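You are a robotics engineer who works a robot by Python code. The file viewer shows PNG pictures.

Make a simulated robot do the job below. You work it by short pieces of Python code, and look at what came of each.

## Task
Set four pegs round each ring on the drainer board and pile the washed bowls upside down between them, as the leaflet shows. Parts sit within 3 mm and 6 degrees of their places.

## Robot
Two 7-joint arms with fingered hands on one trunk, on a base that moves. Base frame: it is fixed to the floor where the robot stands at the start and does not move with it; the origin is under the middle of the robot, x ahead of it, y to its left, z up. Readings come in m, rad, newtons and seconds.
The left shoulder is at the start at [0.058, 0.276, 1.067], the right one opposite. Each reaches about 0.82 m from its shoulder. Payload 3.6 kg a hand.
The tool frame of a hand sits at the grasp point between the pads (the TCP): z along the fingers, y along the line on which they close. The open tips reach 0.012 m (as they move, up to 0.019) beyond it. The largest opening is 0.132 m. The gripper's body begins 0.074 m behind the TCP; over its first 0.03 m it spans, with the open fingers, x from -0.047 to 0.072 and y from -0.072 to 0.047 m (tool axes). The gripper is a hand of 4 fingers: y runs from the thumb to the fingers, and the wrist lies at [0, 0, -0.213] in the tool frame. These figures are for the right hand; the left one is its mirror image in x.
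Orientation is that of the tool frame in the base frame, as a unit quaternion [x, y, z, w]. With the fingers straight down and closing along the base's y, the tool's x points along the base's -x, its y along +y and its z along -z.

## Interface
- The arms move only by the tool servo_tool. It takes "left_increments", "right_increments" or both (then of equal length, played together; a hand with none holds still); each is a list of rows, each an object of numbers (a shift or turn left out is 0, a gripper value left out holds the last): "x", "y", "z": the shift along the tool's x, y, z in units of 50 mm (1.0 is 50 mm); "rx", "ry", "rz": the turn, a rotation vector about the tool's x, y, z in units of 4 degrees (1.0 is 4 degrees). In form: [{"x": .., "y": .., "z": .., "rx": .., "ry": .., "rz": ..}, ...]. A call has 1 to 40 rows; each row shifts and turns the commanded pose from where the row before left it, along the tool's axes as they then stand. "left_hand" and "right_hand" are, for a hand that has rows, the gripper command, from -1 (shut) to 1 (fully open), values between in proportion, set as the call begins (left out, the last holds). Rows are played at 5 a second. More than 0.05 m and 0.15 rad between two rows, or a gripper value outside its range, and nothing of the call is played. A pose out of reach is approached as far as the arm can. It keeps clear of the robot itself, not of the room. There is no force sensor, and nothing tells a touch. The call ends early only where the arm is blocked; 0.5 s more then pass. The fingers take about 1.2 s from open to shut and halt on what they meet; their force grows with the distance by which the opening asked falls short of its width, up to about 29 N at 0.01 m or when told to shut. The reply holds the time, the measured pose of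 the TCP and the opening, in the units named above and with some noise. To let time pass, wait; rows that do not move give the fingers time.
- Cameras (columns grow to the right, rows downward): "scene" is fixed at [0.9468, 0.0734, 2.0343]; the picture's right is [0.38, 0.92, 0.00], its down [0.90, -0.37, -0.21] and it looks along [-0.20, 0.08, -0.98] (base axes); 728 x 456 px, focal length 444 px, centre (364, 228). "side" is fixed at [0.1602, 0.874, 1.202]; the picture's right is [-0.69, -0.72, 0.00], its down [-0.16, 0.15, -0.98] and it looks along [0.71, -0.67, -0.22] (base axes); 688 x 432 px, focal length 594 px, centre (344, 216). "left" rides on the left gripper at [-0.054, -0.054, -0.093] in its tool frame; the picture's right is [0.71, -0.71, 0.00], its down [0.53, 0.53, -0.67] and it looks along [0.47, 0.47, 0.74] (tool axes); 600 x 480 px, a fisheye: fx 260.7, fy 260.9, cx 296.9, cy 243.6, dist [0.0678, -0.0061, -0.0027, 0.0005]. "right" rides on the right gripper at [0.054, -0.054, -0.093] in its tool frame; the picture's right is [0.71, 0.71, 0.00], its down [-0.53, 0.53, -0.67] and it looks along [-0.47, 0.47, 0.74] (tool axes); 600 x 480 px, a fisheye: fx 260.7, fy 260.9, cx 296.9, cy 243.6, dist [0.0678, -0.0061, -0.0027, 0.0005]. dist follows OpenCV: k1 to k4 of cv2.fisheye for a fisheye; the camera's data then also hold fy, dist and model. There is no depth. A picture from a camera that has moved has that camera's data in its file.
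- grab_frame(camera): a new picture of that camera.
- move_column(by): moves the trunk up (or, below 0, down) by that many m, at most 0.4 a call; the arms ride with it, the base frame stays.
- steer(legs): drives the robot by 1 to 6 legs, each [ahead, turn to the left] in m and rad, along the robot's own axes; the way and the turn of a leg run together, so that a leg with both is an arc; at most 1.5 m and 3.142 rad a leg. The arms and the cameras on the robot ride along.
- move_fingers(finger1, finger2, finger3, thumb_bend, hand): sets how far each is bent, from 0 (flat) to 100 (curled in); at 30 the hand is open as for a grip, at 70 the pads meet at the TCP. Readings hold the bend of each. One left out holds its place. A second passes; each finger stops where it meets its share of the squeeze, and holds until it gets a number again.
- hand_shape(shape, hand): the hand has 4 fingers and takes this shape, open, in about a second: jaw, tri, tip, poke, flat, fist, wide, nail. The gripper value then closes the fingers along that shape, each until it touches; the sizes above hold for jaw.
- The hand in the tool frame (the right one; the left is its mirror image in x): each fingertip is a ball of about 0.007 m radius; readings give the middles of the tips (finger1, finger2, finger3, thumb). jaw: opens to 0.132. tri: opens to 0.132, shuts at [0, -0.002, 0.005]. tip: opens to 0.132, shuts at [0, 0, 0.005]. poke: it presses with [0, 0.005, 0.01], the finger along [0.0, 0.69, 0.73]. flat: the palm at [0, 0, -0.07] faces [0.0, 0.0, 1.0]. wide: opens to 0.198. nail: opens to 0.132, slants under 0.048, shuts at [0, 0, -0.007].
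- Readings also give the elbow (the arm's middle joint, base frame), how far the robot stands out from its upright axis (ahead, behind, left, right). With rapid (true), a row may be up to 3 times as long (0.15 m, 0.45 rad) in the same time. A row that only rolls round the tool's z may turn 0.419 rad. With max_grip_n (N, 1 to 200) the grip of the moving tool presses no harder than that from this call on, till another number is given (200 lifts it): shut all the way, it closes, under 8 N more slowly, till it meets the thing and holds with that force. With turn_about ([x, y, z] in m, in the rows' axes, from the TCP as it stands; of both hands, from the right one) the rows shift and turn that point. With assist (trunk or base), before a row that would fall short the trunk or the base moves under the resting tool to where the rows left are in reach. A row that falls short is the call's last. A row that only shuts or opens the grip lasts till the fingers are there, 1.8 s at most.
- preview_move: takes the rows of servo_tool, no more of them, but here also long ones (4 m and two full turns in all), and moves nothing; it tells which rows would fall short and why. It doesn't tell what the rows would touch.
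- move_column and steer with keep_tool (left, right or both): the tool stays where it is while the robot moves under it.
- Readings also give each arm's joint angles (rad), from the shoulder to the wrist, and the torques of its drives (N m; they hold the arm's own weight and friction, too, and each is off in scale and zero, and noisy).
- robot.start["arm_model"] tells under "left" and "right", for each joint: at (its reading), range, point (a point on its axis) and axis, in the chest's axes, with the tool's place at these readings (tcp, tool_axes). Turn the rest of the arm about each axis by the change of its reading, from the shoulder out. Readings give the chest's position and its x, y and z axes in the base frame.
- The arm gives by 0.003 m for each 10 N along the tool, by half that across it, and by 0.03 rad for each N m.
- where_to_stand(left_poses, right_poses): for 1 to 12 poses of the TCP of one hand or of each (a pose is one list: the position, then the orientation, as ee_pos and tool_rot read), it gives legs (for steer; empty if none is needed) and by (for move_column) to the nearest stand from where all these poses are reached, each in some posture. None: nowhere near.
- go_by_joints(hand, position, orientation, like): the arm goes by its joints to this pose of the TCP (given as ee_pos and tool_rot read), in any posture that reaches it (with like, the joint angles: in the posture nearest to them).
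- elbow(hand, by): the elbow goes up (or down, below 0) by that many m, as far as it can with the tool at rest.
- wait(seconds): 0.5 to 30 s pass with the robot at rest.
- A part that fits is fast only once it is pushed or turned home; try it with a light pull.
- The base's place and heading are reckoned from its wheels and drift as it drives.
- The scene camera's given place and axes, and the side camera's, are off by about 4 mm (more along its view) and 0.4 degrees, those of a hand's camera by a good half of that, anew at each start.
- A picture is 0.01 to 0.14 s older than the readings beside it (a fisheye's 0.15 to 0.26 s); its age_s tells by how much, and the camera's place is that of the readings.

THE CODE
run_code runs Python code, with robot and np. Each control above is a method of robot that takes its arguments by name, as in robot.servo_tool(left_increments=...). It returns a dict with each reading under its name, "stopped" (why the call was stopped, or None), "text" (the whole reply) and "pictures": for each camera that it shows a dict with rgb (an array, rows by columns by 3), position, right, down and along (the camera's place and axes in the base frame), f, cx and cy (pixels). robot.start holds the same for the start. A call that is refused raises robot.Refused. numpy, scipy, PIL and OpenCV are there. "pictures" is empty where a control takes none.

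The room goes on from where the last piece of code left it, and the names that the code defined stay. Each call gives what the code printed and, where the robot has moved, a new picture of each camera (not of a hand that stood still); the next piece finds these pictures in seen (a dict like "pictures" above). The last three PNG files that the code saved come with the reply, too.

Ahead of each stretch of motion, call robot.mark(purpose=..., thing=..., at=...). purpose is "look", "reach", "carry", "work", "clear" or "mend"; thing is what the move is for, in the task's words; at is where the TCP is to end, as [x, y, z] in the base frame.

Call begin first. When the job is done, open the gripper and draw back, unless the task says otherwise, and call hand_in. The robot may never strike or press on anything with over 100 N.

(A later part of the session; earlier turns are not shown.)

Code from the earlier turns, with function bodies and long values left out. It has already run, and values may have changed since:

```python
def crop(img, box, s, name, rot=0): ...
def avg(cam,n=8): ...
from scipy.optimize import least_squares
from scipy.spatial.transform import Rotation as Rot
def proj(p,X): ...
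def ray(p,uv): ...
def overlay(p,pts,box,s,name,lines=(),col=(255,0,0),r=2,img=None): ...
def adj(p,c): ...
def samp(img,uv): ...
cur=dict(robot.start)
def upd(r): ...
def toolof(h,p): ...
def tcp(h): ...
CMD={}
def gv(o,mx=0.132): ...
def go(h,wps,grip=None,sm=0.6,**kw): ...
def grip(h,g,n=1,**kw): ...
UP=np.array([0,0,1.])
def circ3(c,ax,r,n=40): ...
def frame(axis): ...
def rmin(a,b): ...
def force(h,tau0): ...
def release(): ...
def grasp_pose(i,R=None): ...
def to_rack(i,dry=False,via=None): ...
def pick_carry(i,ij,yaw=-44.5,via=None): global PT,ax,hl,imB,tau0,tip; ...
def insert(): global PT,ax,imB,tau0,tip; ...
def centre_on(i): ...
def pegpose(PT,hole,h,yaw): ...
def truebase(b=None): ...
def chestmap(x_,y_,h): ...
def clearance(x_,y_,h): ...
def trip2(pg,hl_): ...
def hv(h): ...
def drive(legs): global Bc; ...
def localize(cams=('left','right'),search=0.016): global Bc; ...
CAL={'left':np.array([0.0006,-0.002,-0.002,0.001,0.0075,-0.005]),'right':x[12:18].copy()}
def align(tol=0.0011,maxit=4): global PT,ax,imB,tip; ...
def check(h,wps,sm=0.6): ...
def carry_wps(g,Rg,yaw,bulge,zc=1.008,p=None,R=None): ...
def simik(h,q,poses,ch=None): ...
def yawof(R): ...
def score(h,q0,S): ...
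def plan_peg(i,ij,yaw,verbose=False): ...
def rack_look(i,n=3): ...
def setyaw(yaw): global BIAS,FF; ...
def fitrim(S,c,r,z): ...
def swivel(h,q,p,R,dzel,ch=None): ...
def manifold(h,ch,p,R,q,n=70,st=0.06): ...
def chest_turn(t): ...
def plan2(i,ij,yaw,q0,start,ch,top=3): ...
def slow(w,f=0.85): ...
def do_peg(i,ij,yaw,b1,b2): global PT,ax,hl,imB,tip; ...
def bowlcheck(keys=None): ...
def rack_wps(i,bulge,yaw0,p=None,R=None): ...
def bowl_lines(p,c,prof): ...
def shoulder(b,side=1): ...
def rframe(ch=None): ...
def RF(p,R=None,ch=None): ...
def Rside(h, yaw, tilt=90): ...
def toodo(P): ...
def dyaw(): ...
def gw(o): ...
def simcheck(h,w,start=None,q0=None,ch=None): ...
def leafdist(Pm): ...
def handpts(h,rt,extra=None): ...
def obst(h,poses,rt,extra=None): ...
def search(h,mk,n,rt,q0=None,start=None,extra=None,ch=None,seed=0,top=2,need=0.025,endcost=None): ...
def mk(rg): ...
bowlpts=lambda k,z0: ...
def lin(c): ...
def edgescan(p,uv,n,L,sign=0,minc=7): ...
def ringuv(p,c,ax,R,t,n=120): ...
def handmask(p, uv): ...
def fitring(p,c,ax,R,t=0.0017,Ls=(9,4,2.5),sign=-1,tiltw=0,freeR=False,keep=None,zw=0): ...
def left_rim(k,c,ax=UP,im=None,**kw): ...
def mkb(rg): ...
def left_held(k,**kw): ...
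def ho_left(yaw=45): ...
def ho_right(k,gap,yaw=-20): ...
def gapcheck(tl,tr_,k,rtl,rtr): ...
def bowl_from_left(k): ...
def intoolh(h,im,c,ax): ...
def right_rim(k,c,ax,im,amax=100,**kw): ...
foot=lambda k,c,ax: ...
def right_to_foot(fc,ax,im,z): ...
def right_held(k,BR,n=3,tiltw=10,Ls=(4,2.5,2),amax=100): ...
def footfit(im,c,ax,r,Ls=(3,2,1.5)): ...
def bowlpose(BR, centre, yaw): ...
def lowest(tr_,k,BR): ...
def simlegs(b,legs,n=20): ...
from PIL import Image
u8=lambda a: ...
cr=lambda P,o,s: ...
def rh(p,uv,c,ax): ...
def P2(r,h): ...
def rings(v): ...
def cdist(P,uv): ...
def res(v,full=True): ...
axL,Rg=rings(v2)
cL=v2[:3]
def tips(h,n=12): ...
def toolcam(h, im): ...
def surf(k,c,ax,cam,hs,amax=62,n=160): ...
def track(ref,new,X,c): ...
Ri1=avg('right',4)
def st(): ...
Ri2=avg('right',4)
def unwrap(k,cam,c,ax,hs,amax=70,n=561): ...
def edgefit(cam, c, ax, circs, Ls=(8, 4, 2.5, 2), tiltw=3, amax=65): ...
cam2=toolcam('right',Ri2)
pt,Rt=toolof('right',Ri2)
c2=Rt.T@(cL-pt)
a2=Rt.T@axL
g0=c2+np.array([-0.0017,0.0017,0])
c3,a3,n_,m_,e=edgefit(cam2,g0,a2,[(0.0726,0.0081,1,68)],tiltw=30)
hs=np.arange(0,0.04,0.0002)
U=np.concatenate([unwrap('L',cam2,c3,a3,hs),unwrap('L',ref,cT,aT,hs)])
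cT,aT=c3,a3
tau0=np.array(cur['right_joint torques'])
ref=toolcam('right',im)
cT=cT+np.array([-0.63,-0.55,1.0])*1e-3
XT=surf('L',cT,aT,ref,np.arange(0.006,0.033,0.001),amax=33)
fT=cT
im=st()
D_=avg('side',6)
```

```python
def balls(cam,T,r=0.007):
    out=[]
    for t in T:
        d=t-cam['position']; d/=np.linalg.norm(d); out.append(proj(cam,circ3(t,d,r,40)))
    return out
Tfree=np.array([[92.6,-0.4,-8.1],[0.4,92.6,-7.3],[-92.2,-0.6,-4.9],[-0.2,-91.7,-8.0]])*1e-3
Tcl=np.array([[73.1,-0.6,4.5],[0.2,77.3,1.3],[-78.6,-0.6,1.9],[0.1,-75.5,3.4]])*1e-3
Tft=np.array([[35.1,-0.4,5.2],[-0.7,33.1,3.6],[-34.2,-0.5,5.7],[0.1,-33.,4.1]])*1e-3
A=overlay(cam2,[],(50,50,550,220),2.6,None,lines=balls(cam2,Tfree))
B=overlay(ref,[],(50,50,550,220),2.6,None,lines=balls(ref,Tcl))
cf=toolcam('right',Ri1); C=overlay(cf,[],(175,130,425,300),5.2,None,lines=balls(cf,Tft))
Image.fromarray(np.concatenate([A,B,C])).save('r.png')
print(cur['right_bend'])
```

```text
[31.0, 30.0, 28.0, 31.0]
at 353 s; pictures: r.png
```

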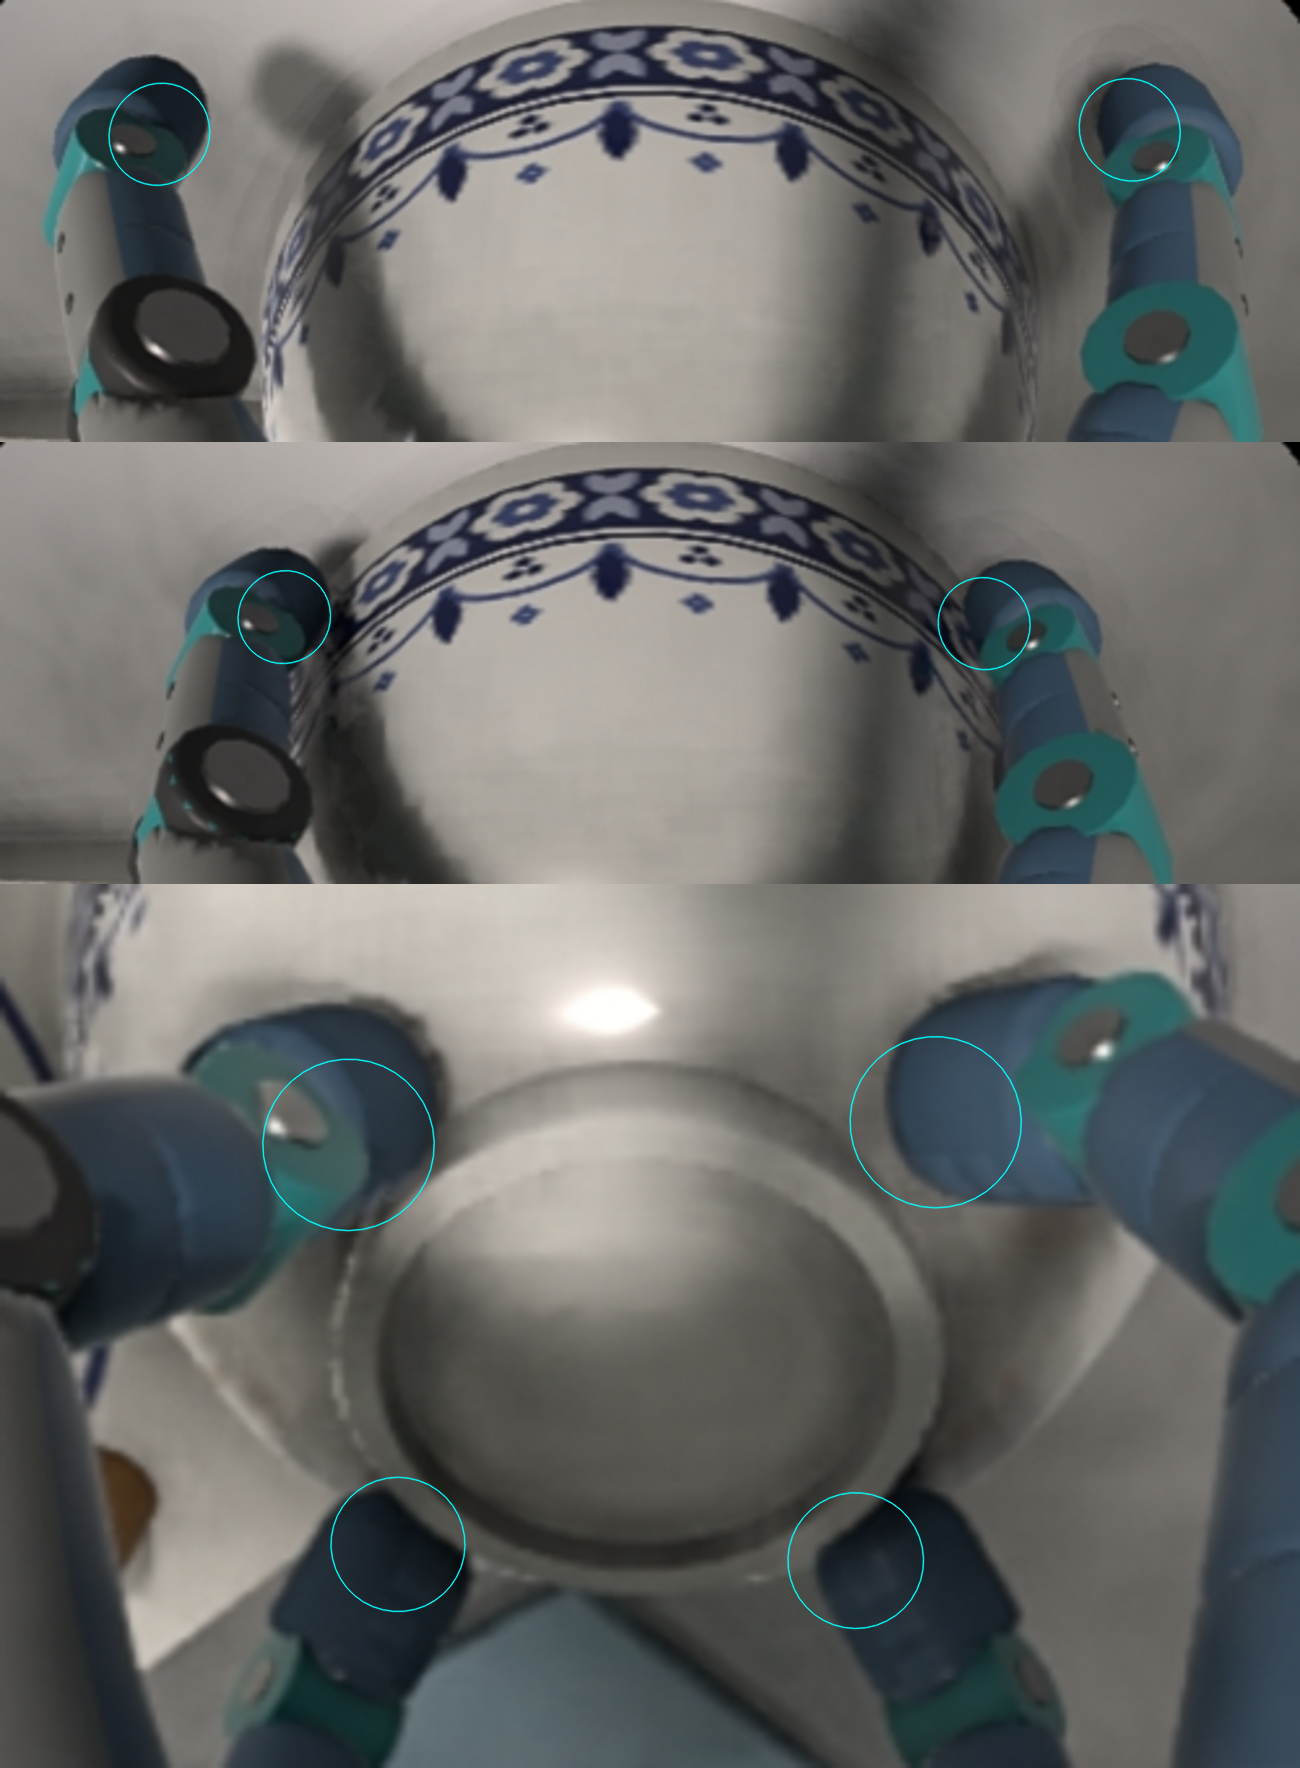

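```python
def ony(cam,uv,y,k=1):
    d=ray(cam,uv); t=(y-cam['position'][k])/d[:,k]; return cam['position']+d*t[:,None]
for nm,cam,P in [('free92',cam2,cr([(1087,448),(1085,275),(1016,462),(1165,440)],(60,0),2.5)),('closed73',ref,cr([(997,453),(961,309),(934,462),(1066,445)],(60,0),2.5)),('foot35',cf,cr([(1052,587),(892,487),(972,620),(1140,560)],(130,20),3.5))]:
    for y in(-0.008,-0.0095): print(nm,y,(ony(cam,P,y)[:,[0,2]]*1e3).round(1).tolist())
for nm,cam,P in [('free92',cam2,cr([(150,438),(102,260)],(60,0),2.5)),('closed75',ref,cr([(210,444),(222,293)],(60,0),2.5))]:
    print('thumb',nm,(ony(cam,P,0.0095,0)[:,[1,2]]*1e3).round(1).tolist())
```

```text
free92 -0.008 [[69.0, -49.4], [85.1, -27.7], [63.3, -45.6], [74.4, -53.9]]
free92 -0.0095 [[68.5, -50.8], [84.1, -29.8], [62.9, -47.2], [73.7, -55.2]]
closed73 -0.008 [[62.5, -43.1], [72.4, -17.5], [57.1, -38.7], [67.8, -47.5]]
closed73 -0.0095 [[62.2, -44.7], [71.8, -20.1], [57.0, -40.5], [67.4, -49.1]]
foot35 -0.008 [[56.0, -38.9], [50.0, -12.7], [49.7, -36.7], [62.2, -42.1]]
foot35 -0.0095 [[55.9, -40.8], [50.2, -15.4], [49.8, -38.6], [61.9, -43.8]]
thumb free92 [[-65.6, -46.3], [-85.6, -27.8]]
thumb closed75 [[-61.1, -42.1], [-73.6, -17.8]]
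at 353 s; pictures: none, as the robot has not moved
```

```python
def Lpose(c,a,n=3,am=33,tiltw=20,im=None):
    im=im or avg('right',n); cam=toolcam('right',im)
    c,a,n_,m_,e=edgefit(cam,c,a,[(0.0726,0.0081,1,am)],tiltw=tiltw); print('bowl in tool',(c*1e3).round(1),np.degrees(a[:2]).round(1),n_,round(m_,2)); return c,a,im,cam
im=avg('right',3); v,e=track(ref,toolcam('right',im),XT,fT); cN=cT+v[:3]*1e-3; aN=Rot.from_rotvec(v[3:]*0.01745).apply(aT); print(cN*1e3,aN)
pt,Rt=toolof('right',im); cL2=pt+Rt@cN; axL2=Rt@aN; print(cL2,axL2,cL,axL)
axh=axL2*0.8+UP*0.2; axh/=np.linalg.norm(axh)
dR=rmin(Rt[:,2],-axh); pn=cL2-dR@Rt@np.array([0,0,-0.002])
tgt=CMD['right'][0]+(pn-pt)+(pt-CMD['right'][0])-np.array([-0.0006,-0.0015,0.0008])
print(tgt,pn)
go('right',[(CMD['right'][0],None,0.1),(tgt,dR@CMD['right'][1],0.02)],grip=1.0,max_grip_n=200)
pt,Rt=tcp('right'); cT,aT,im,ref=Lpose(Rt.T@(cL2-pt),Rt.T@axL2,am=66,tiltw=40)
print((np.array(cur['right_fingertips'])*1e3).round(1).tolist(),force('right',tau0))
overlay(ref,[],(30,0,570,380),2.3,'r.png',r=1,lines=[proj(ref,circ3(cT+aT*h,aT,r,100)) for r,h in [(0.0768,0),(0.0726,0.0081),(0.0272,0.0562),(0.0272,0.0651)]]);
D_=avg('side',6); crop(D_['rgb'],(450,200,600,330),7,'d.png')
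```

```text
[-0.8809 -0.12   20.1639] [-0.0075 -0.0058 -1.    ]
[ 0.6332 -0.0094  0.8624] [-0.1336  0.0911  0.9868] [ 0.6296 -0.0081  0.8622] [-0.1354  0.0984  0.9859]
[ 0.634  -0.008   0.8596] [ 0.6334 -0.0095  0.8604]
right tcp [ 0.6343 -0.01    0.8605] err mm [ 0.3 -2.   0.9] rot err deg [-0.2  -0.23 -0.01] open 0.196 t 358.9
bowl in tool [ 1.7 -0.4 -3.4] [ 1.6 -0.2] 71 0.15
[[103.9, -0.2, -16.9], [-0.1, 103.8, -17.1], [-104.3, -0.1, -17.2], [-0.2, -105.4, -19.2]] [ 1.0558 -2.5442 -2.0345]
at 359 s; pictures: scene, right, side, r.png, d.png
```

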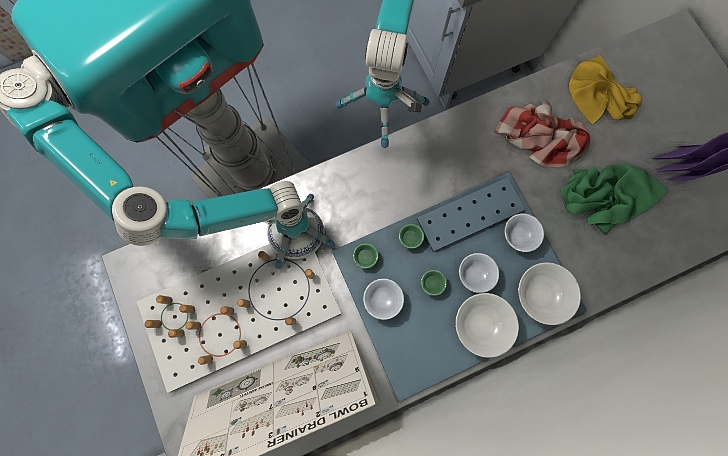

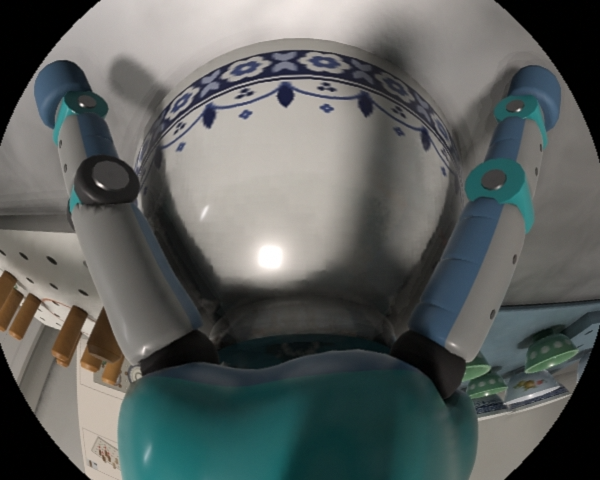

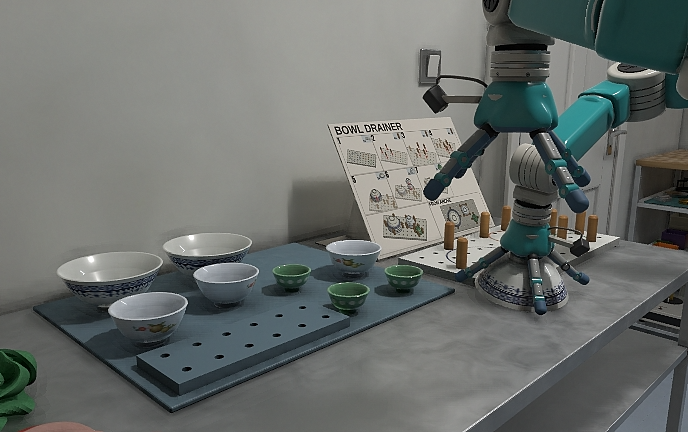

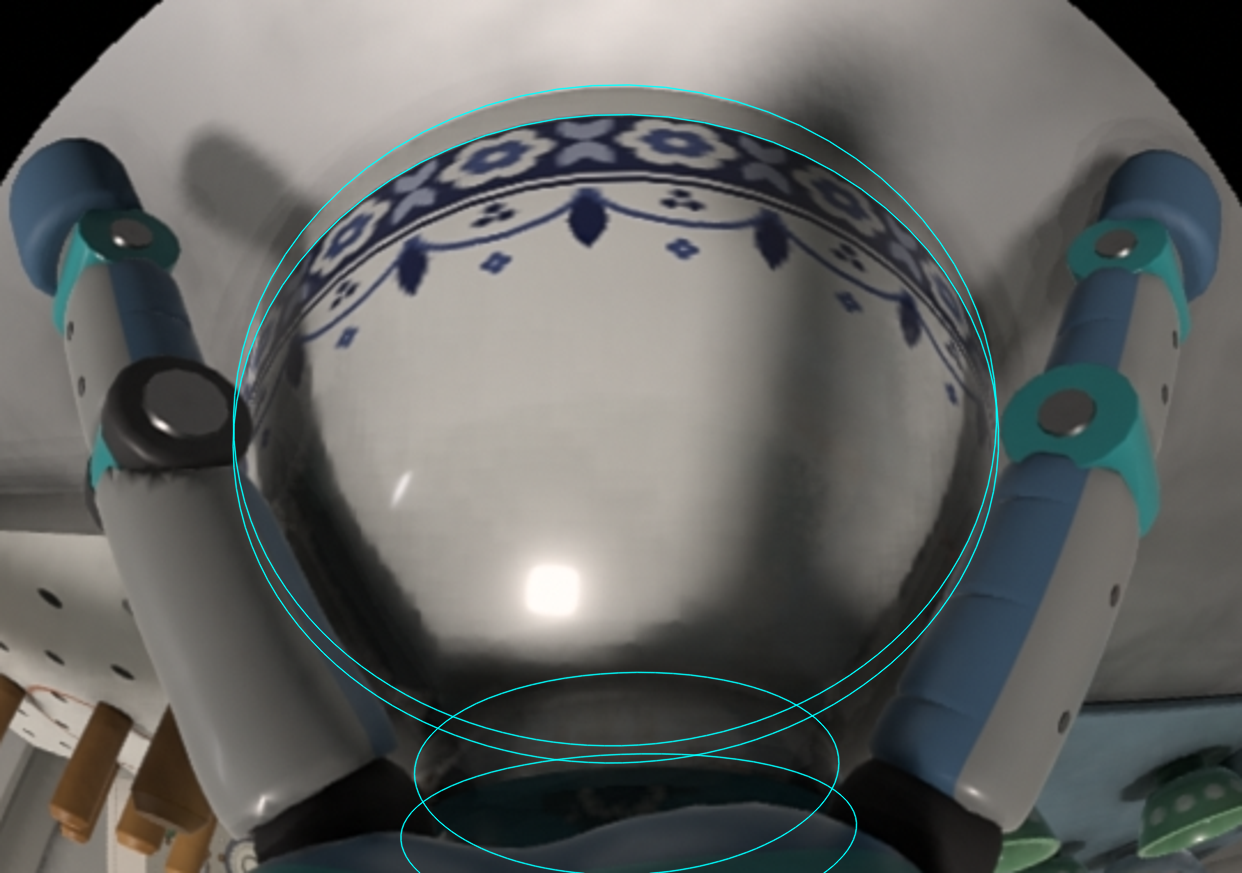

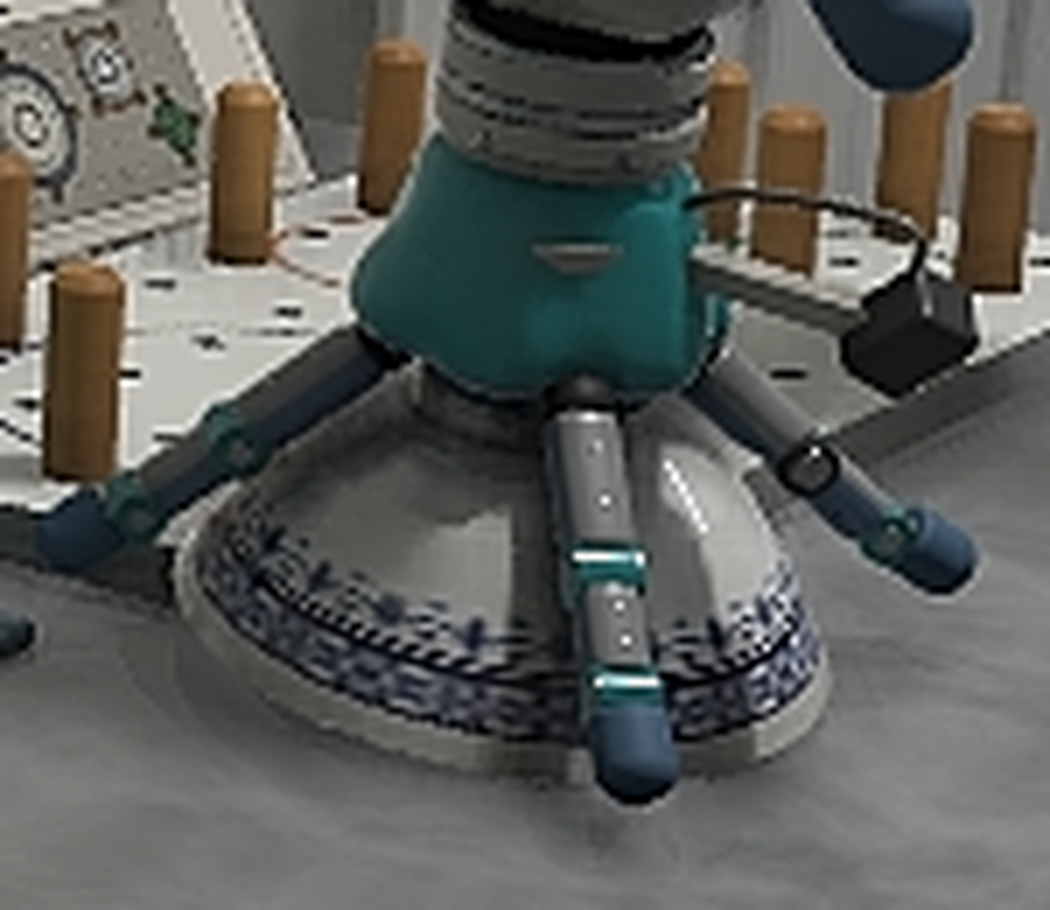

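```python
XT=surf('L',cT,aT,ref,np.arange(0.006,0.033,0.001),amax=31); fT=cT
r=upd(robot.move_fingers(finger2=36,thumb_bend=36,hand='right')); print(cur['right_bend']); im=st()
overlay(adj(im,CAL['right']),[],(30,0,570,380),2.3,'r.png',r=1);
D_=avg('side',3); crop(D_['rgb'],(450,200,600,330),7,'d.png')
```

```text
[0.0, 22.0, 0.0, 13.0]
shift [0.56 1.55 1.41] turn [0.49 0.06 0.41] 0.11 tips [[103.9, -0.2, -16.9], [0.3, 81.3, 1.2], [-104.3, -0.1, -17.2], [0.3, -79.3, -0.1]] 0.117 360.2
at 360 s; pictures: scene, right, side, r.png, d.png
```

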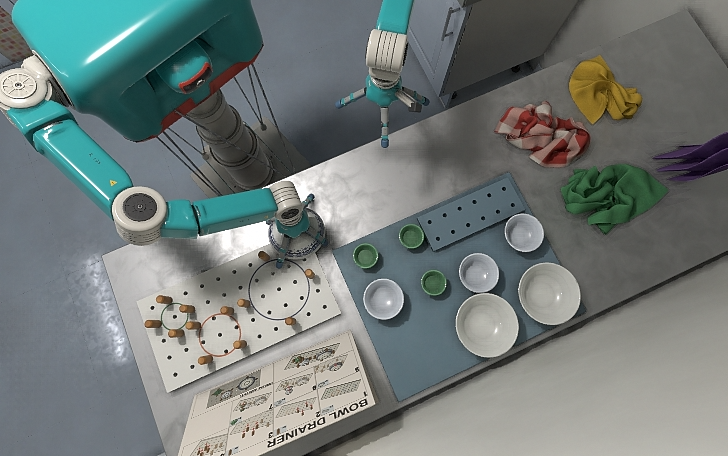

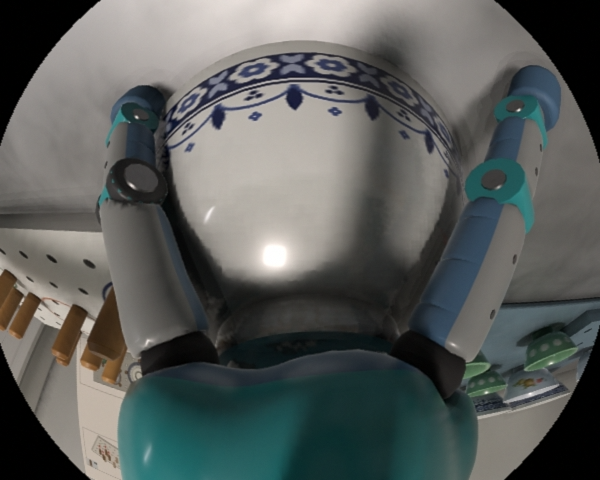

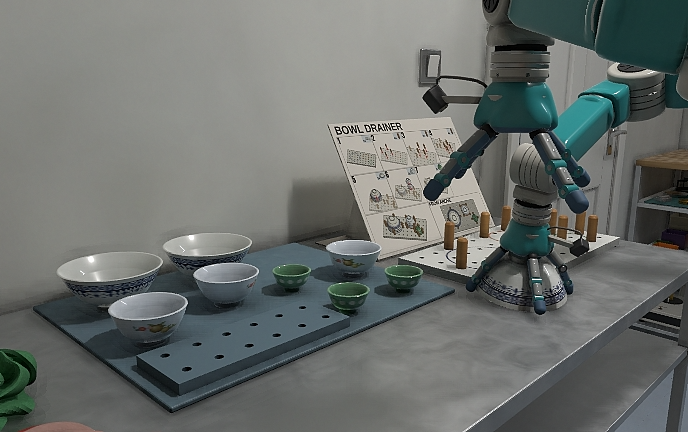

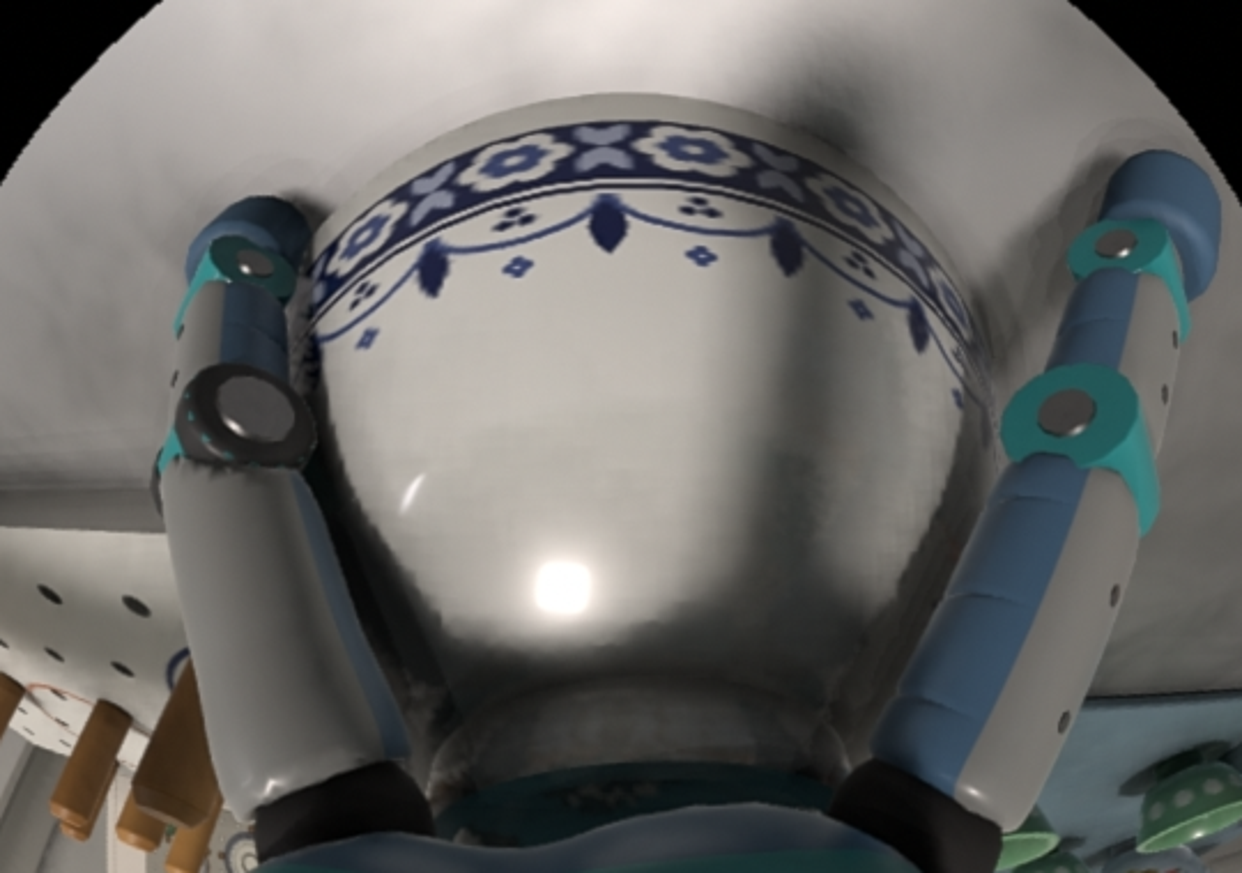

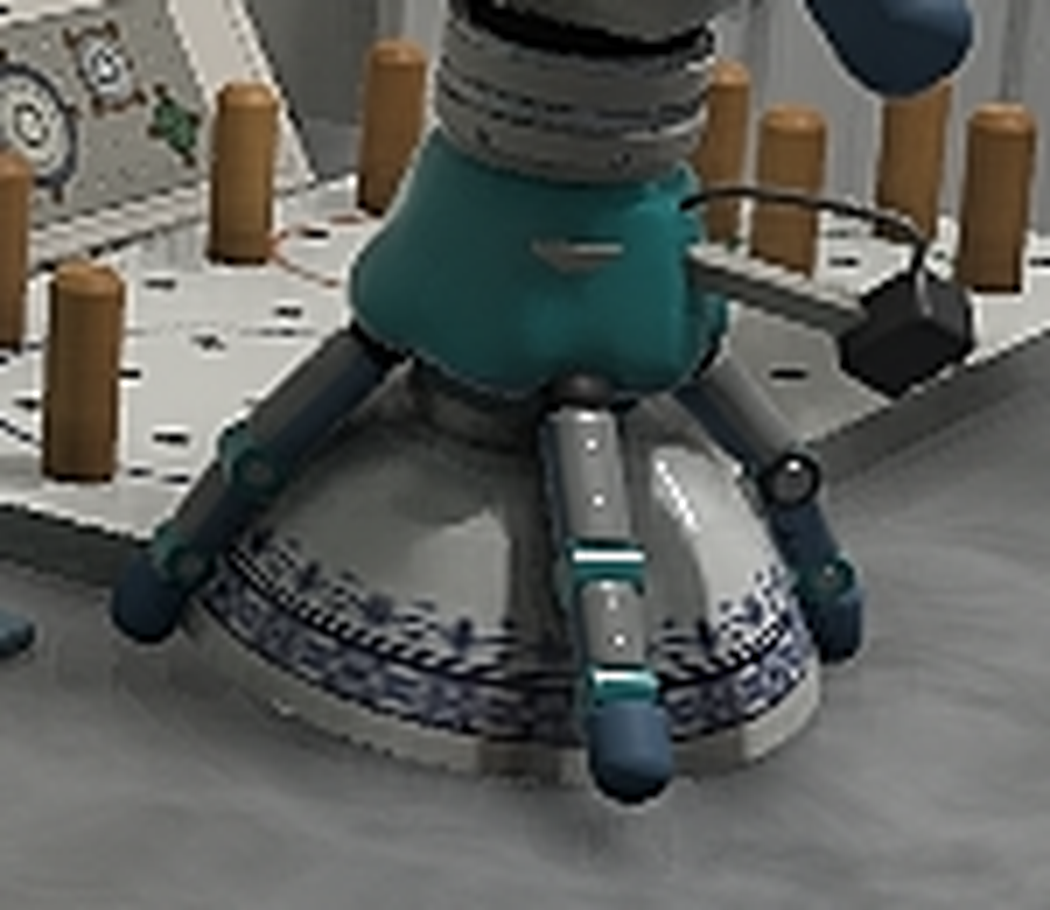

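```python
import time
def st(n=1):
    im=avg('right',n); t0=time.time(); v,e=track(ref,toolcam('right',im),XT[::3],fT); print('shift',v[:3].round(2),'turn',v[3:].round(2),round(e,2),'tips',(np.array(cur['right_fingertips'])*1e3).round(1).tolist(),cur['clock'],round(time.time()-t0,2)); return im,v
go('right',[(CMD['right'][0]+np.array([0,0,0.014]),None,0.018)],check=False)
im,v=st()
if v[2]<4.5:
    upd(robot.move_fingers(finger1=36,finger3=36,hand='right')); im,v=st()
overlay(adj(im,CAL['right']),[],(30,0,570,380),2.3,'r.png',r=1);
D_=avg('side',1); crop(D_['rgb'],(450,200,600,330),7,'d.png')
```

```text
right tcp [ 0.6326 -0.0099  0.8743] err mm [-1.3 -1.8  0.7] rot err deg [-0.04 -0.04  0.16] open 0.1152 t 362.0
shift [ 9.29  2.79 14.17] turn [ 1.19 20.92 -4.11] 1.16 tips [[103.9, -0.2, -16.9], [-0.1, 73.8, 4.3], [-104.3, -0.1, -17.2], [0.1, -77.2, -1.5]] 362.0 0.81
at 362 s; pictures: scene, right, side, r.png, d.png
```

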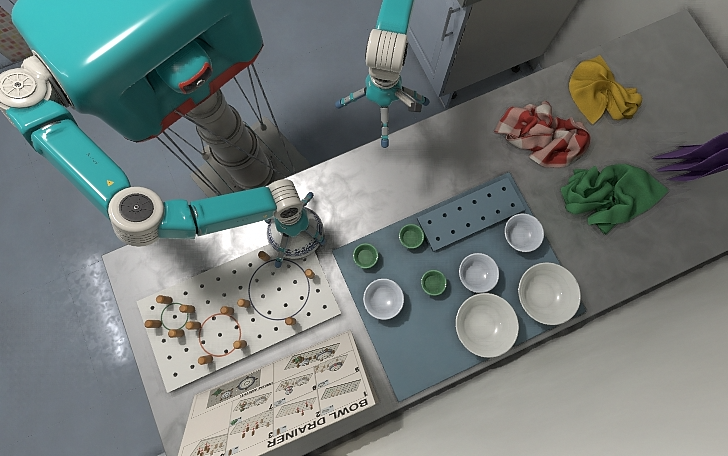

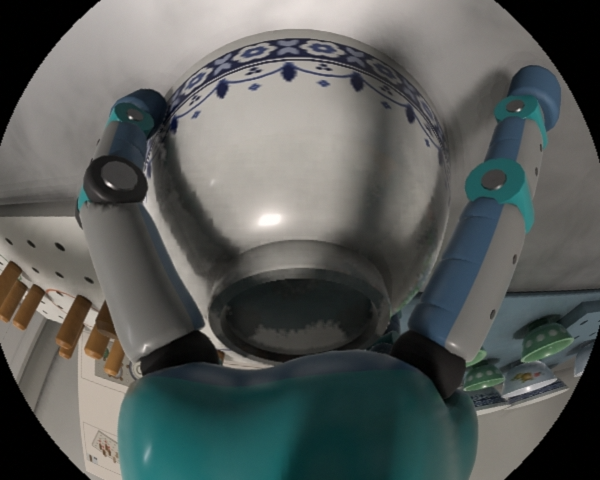

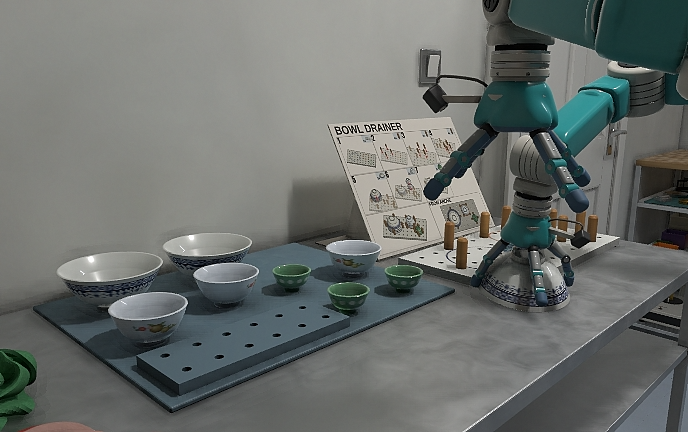

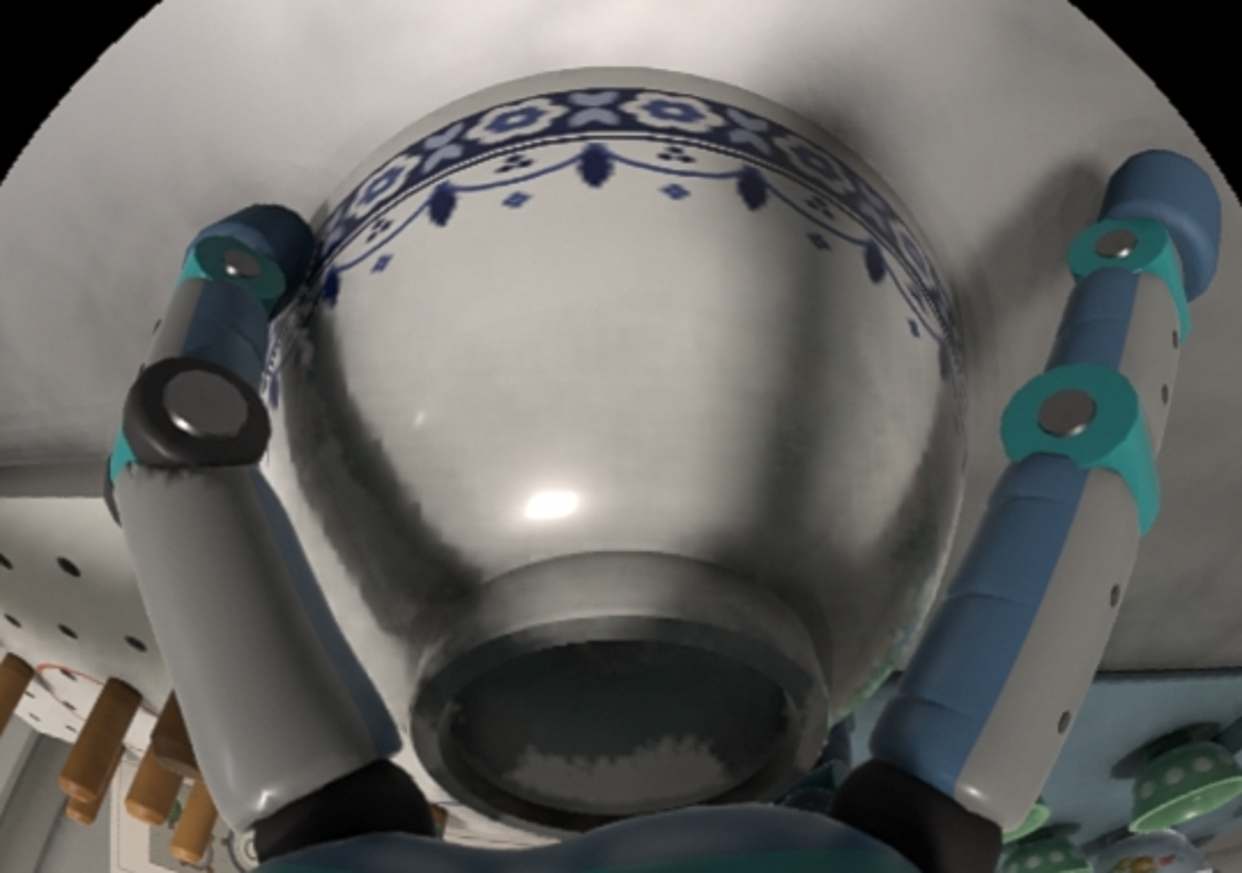

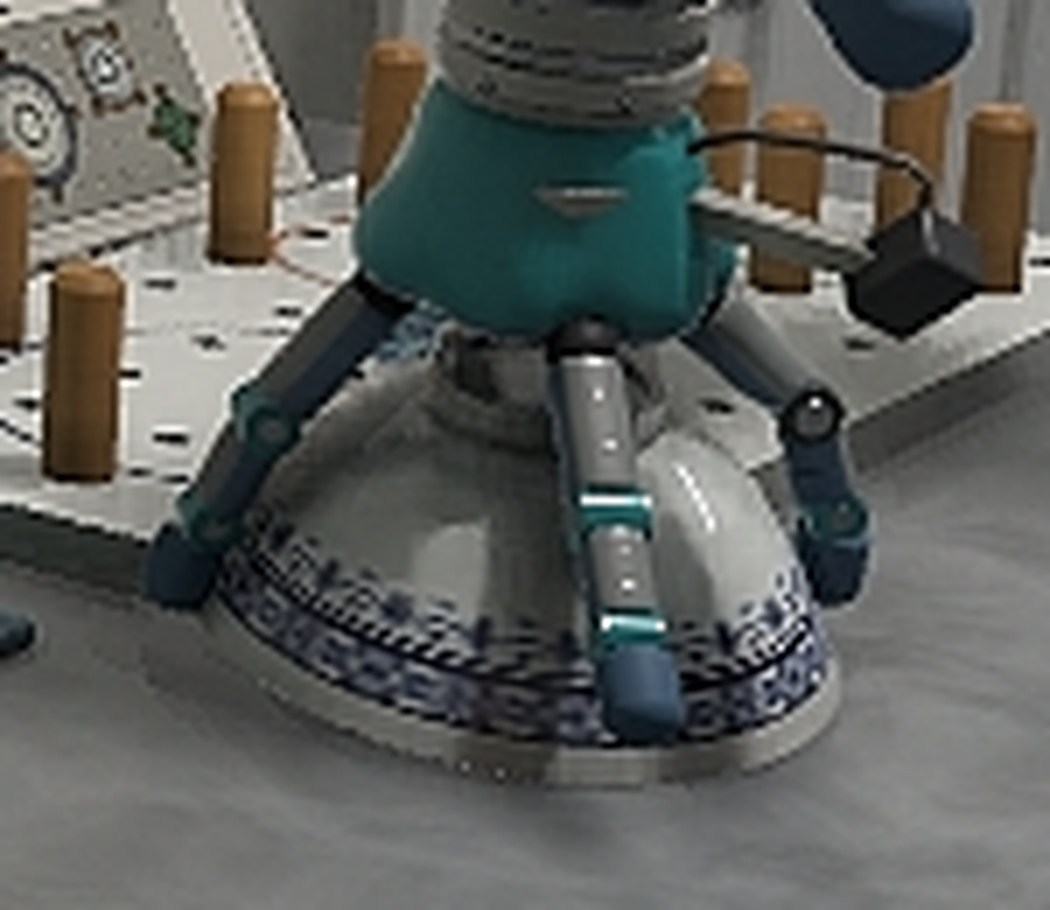

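```python
print(cur['right_bend'],cur['right_opening'],cur['right_shape'])
print(r['text'][-1200:])
cT2,aT2,im,cam=Lpose(cT+np.array([0.006,0,0.015]),aT,am=62,tiltw=30)
pt,Rt=toolof('right',im); print(pt+Rt@cT2,Rt@aT2)
overlay(cam,[],(30,0,570,380),2.3,'r.png',r=1,lines=[proj(cam,circ3(cT2+aT2*h,aT2,r_,100)) for r_,h in [(0.0768,0),(0.0726,0.0081),(0.0272,0.0562),(0.0272,0.0651)]]);
print({k:v for k,v in robot.start.items() if k not in('pictures','arm_model','text')}.keys())
print(robot.start['text'][:3000])
```

```text
[0.0, 29.0, 0.0, 34.0] 0.1152 fingers
ock: 360.2
left_ee_pos: [0.4919, 0.3012, 1.0782]
left_tool_rot: [-0.562, 0.827, -0.001, 0.003]
left_opening: 0.1884
left_shape: wide
left_bend: [0.0, 0.0, 0.0, 4.0]
left_fingertips: [[-0.0989, -0.0002, -0.0115], [0.0001, 0.0982, -0.0108], [0.101, -0.0003, -0.0134], [0.0, -0.0994, -0.0141]]
left_joint angles: [1.208, 1.112, -0.888, 1.817, -1.55, 1.775, 0.248]
left_joint torques: [11.98, 5.07, 5.86, -0.22, -0.08, 0.0, -0.06]
left_elbow: [0.2473, 0.4417, 1.2332]
right_ee_pos: [0.6345, -0.0072, 0.8607]
right_tool_rot: [0.382, 0.922, -0.01, 0.067]
right_opening: 0.117
right_shape: fingers
right_bend: [0.0, 22.0, 0.0, 13.0]
right_fingertips: [[0.1039, -0.0002, -0.0169], [0.0003, 0.0813, 0.0012], [-0.1043, -0.0001, -0.0172], [0.0003, -0.0793, -0.0001]]
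right_joint angles: [1.464, 0.305, -1.688, 1.225, 1.478, -1.206, 0.785]
right_joint torques: [16.14, 3.31, 2.95, 0.08, 0.41, -0.52, 0.04]
right_elbow: [0.568, -0.2513, 1.1911]
trunk travel left (down, up): [-0.498, 0.178]
robot x, y, heading: [0.1501, -0.1131, 0.322]
stands out: [0.576, 0.259, 0.571, 0.348]
chest position: [0.1538, -0.1133, 1.2216]
chest axes: [[0.9495, 0.3134, -0.0114], [-0.3134, 0.9496, -0.0002], [0.0108, 0.0037, 0.9999]]
bowl in tool [ 5.2 -1.5 16.1] [ 1.7 -0.2] 46 0.48
[ 0.6297 -0.0085  0.8577] [-0.1313  0.0902  0.9872]
dict_keys(['stopped', 'clock', 'left_ee_pos', 'left_tool_rot', 'left_opening', 'left_shape', 'left_bend', 'left_fingertips', 'left_joint angles', 'left_joint torques', 'left_elbow', 'right_ee_pos', 'right_tool_rot', 'right_opening', 'right_shape', 'right_bend', 'right_fingertips', 'right_joint angles', 'right_joint torques', 'right_elbow', 'trunk travel left (down, up)', 'robot x, y, heading', 'stands out', 'chest position', 'chest axes'])
clock: 0.0
left_ee_pos: [0.3682, 0.3591, 1.0947]
left_tool_rot: [0.0, 1.0, -0.001, 0.0]
left_opening: 0.1318
left_shape: jaw
left_bend: [30.0, 30.0, 30.0, 30.0]
left_fingertips: [[-0.0727, -0.0001, 0.0057], [0.0002, 0.0728, 0.0046], [0.072, -0.0002, 0.0049], [-0.0002, -0.0737, 0.0055]]
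left_joint angles: [1.677, 1.538, -0.894, 1.881, -1.065, 2.011, -0.681]
left_joint torques: [8.24, 1.93, 4.9, -2.25, -0.02, -0.03, -0.01]
left_elbow: [0.1882, 0.5379, 1.1734]
right_ee_pos: [0.4134, -0.0674, 1.1631]
right_tool_rot: [0.0, 1.0, 0.0, 0.0]
right_opening: 0.1317
right_shape: jaw
right_bend: [30.0, 30.0, 30.0, 30.0]
right_fingertips: [[0.0721, 0.0004, 0.0055], [-0.0001, 0.072, 0.0051], [-0.0718, 0.0002, 0.0054], [-0.0003, -0.0728, 0.0053]]
right_joint angles: [2.124, 0.663, -1.065, 1.314, 2.049, -2.011, -0.276]
right_joint torques: [15.39, 2.94, 4.29, -1.46, 0.12, 0.04, -0.03]
right_elbow: [0.3145, -0.3065, 1.2423]
trunk travel left (down, up): [-0.325, 0.351]
robot x, y, heading: [-0.0008, -0.0052, -0.002]
stands out: [0.494, 0.25, 0.608, 0.378]
chest position: [0.0176, -0.0005, 1.0471]
chest axes: [[0.9969, -0.0001, -0.0788], [0.0001, 1.0, 0.0], [0.0788, 0.0, 0.9969]]
at 362 s; pictures: r.png
```

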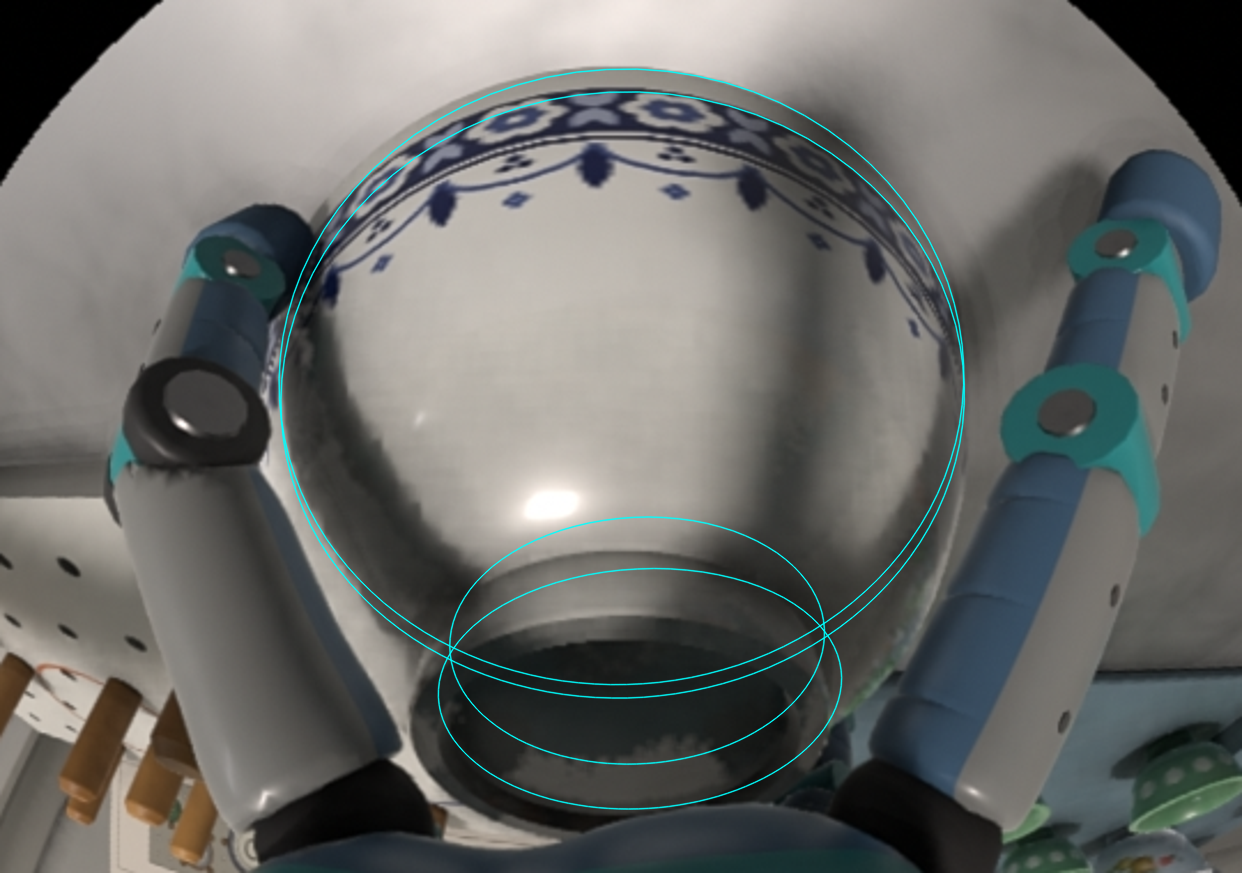

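```python
best=None
for dz in(0.010,0.013):
  for dy in (-0.004,-0.002):
    c_,a_,n_,m_,e=edgefit(cam,np.array([0.004,dy,dz]),aT,[(0.0726,0.0081,1,36)],tiltw=60); 
    c_,a_,n_,m_,e=edgefit(cam,c_,a_,[(0.0726,0.0081,1,np.r_[np.linspace(-62,35,80)]),(0.023,0.0651,1,60)],Ls=(4,2.5,2),tiltw=20); print((c_*1e3).round(1),np.degrees(a_[:2]).round(1),n_,round(m_,2))
    if best is None or n_>best[2]: best=(c_,a_,n_,e)
cT2,aT2=best[:2]; cL3=pt+Rt@cT2; axL3=Rt@aT2; print(cL3,axL3)
overlay(cam,best[3],(30,0,570,380),2.3,'r.png',r=1,lines=[proj(cam,circ3(cT2+aT2*h,aT2,r_,100)) for r_,h in [(0.0768,0),(0.0726,0.0081),(0.0272,0.0562),(0.0272,0.0651),(0.023,0.0651)]]);
```

```text
[ 3.7 -3.7 10.2] [ 1.2 -0.2] 130 0.19
[ 3.7 -3.7 10.2] [ 1.2 -0.2] 129 0.19
[ 3.7 -3.7 10.2] [ 1.2 -0.2] 130 0.19
[ 3.7 -3.7 10.1] [ 1.2 -0.2] 129 0.19
[ 0.6286 -0.0106  0.8637] [-0.1264  0.0838  0.9884]
at 362 s; pictures: r.png
```

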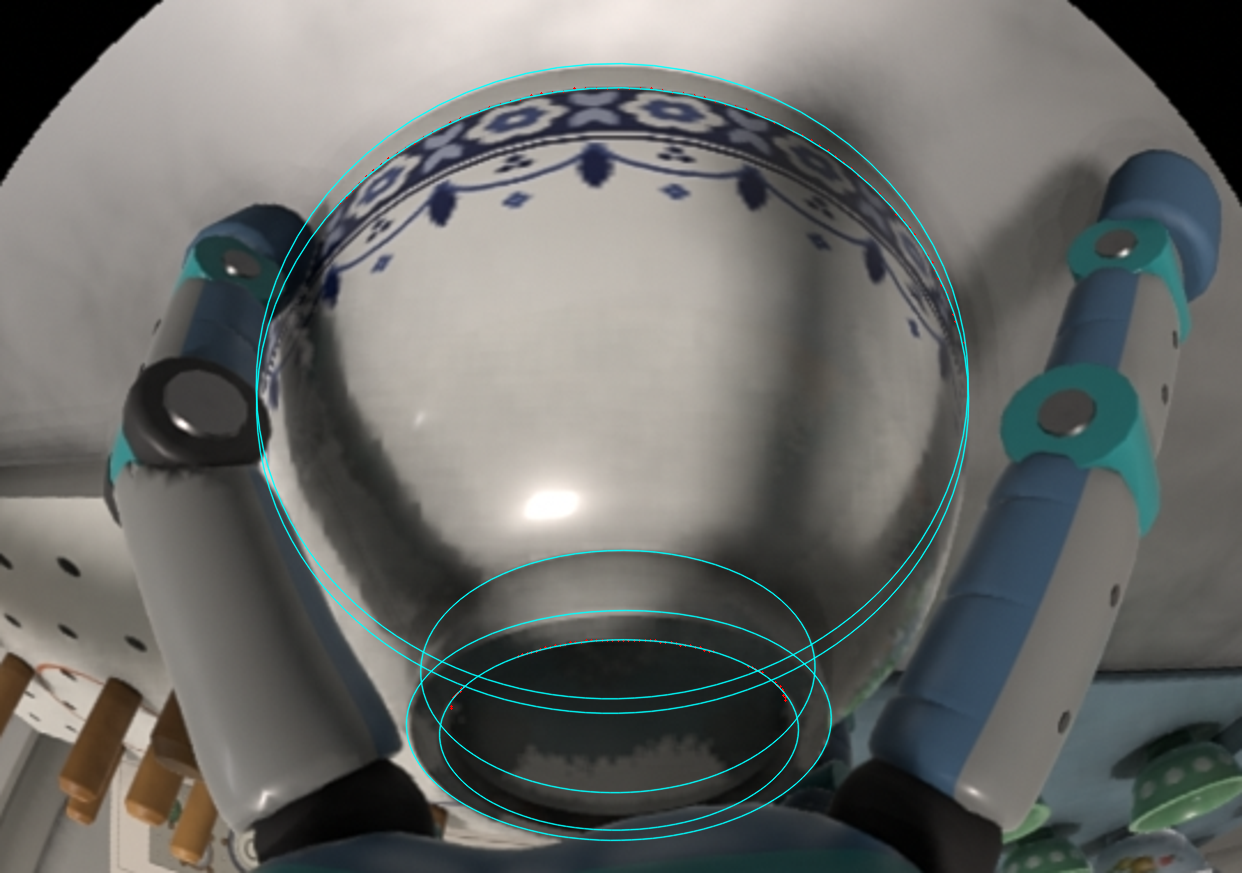

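```python
fcL=cL3+axL3*0.0651
robot.mark(purpose='mend',thing='fallen large bowl',at=[float(x) for x in fcL])
pt,Rt=tcp('right'); dR=rmin(Rt[:,2],-axL3); Rn=dR@CMD['right'][1]; off=np.array([-0.0008,-0.0018,0.001])
go('right',[(fcL+axL3*0.012-off,Rn,0.06)])
upd(robot.hand_shape(shape='jaw',hand='right'))
go('right',[(CMD['right'][0],None,0.1),(fcL+axL3*0.005-off,Rn,0.008)],grip=gv(0.066))
pt,Rt=tcp('right'); im=avg('right',4); cam=toolcam('right',im)
CF=[(0.0726,0.0081,1,66),(0.023,0.0651,1,np.linspace(100,260,70))]
cT,aT,n_,m_,e=edgefit(cam,Rt.T@(cL3-pt),Rt.T@axL3,CF,Ls=(5,3,2),tiltw=10); print((cT*1e3).round(1),'foot',((cT+aT*0.0651)*1e3).round(1),np.degrees(aT[:2]).round(1),n_,round(m_,2))
print((np.array(cur['right_fingertips'])*1e3).round(1).tolist())
RL=[(0.0768,0),(0.0726,0.0081),(0.0268,0.0562),(0.0268,0.0651),(0.023,0.0651)]
overlay(cam,e,(130,20,470,340),3.5,'r.png',r=1,lines=[proj(cam,circ3(cT+aT*h,aT,r_,100)) for r_,h in RL]);
```

```text
right tcp [ 0.6189 -0.0031  0.9405] err mm [-0.7 -0.7  1.6] rot err deg [0.08 0.07 0.06] open 0.1047 t 364.2
right tcp [ 0.6207 -0.0035  0.9327] err mm [ 0.2 -0.5  0.7] rot err deg [0.03 0.05 0.05] open 0.0664 t 368.3
[-0.  -0.4 67.4] foot [ 0.4 -1.4  2.3] [ 0.4 -1. ] 39 0.82
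[[39.7, 0.2, 5.3], [0.0, 39.4, 5.5], [-39.3, 0.4, 4.8], [0.1, -41.1, 4.6]]
at 368 s; pictures: scene, right, side, r.png
```

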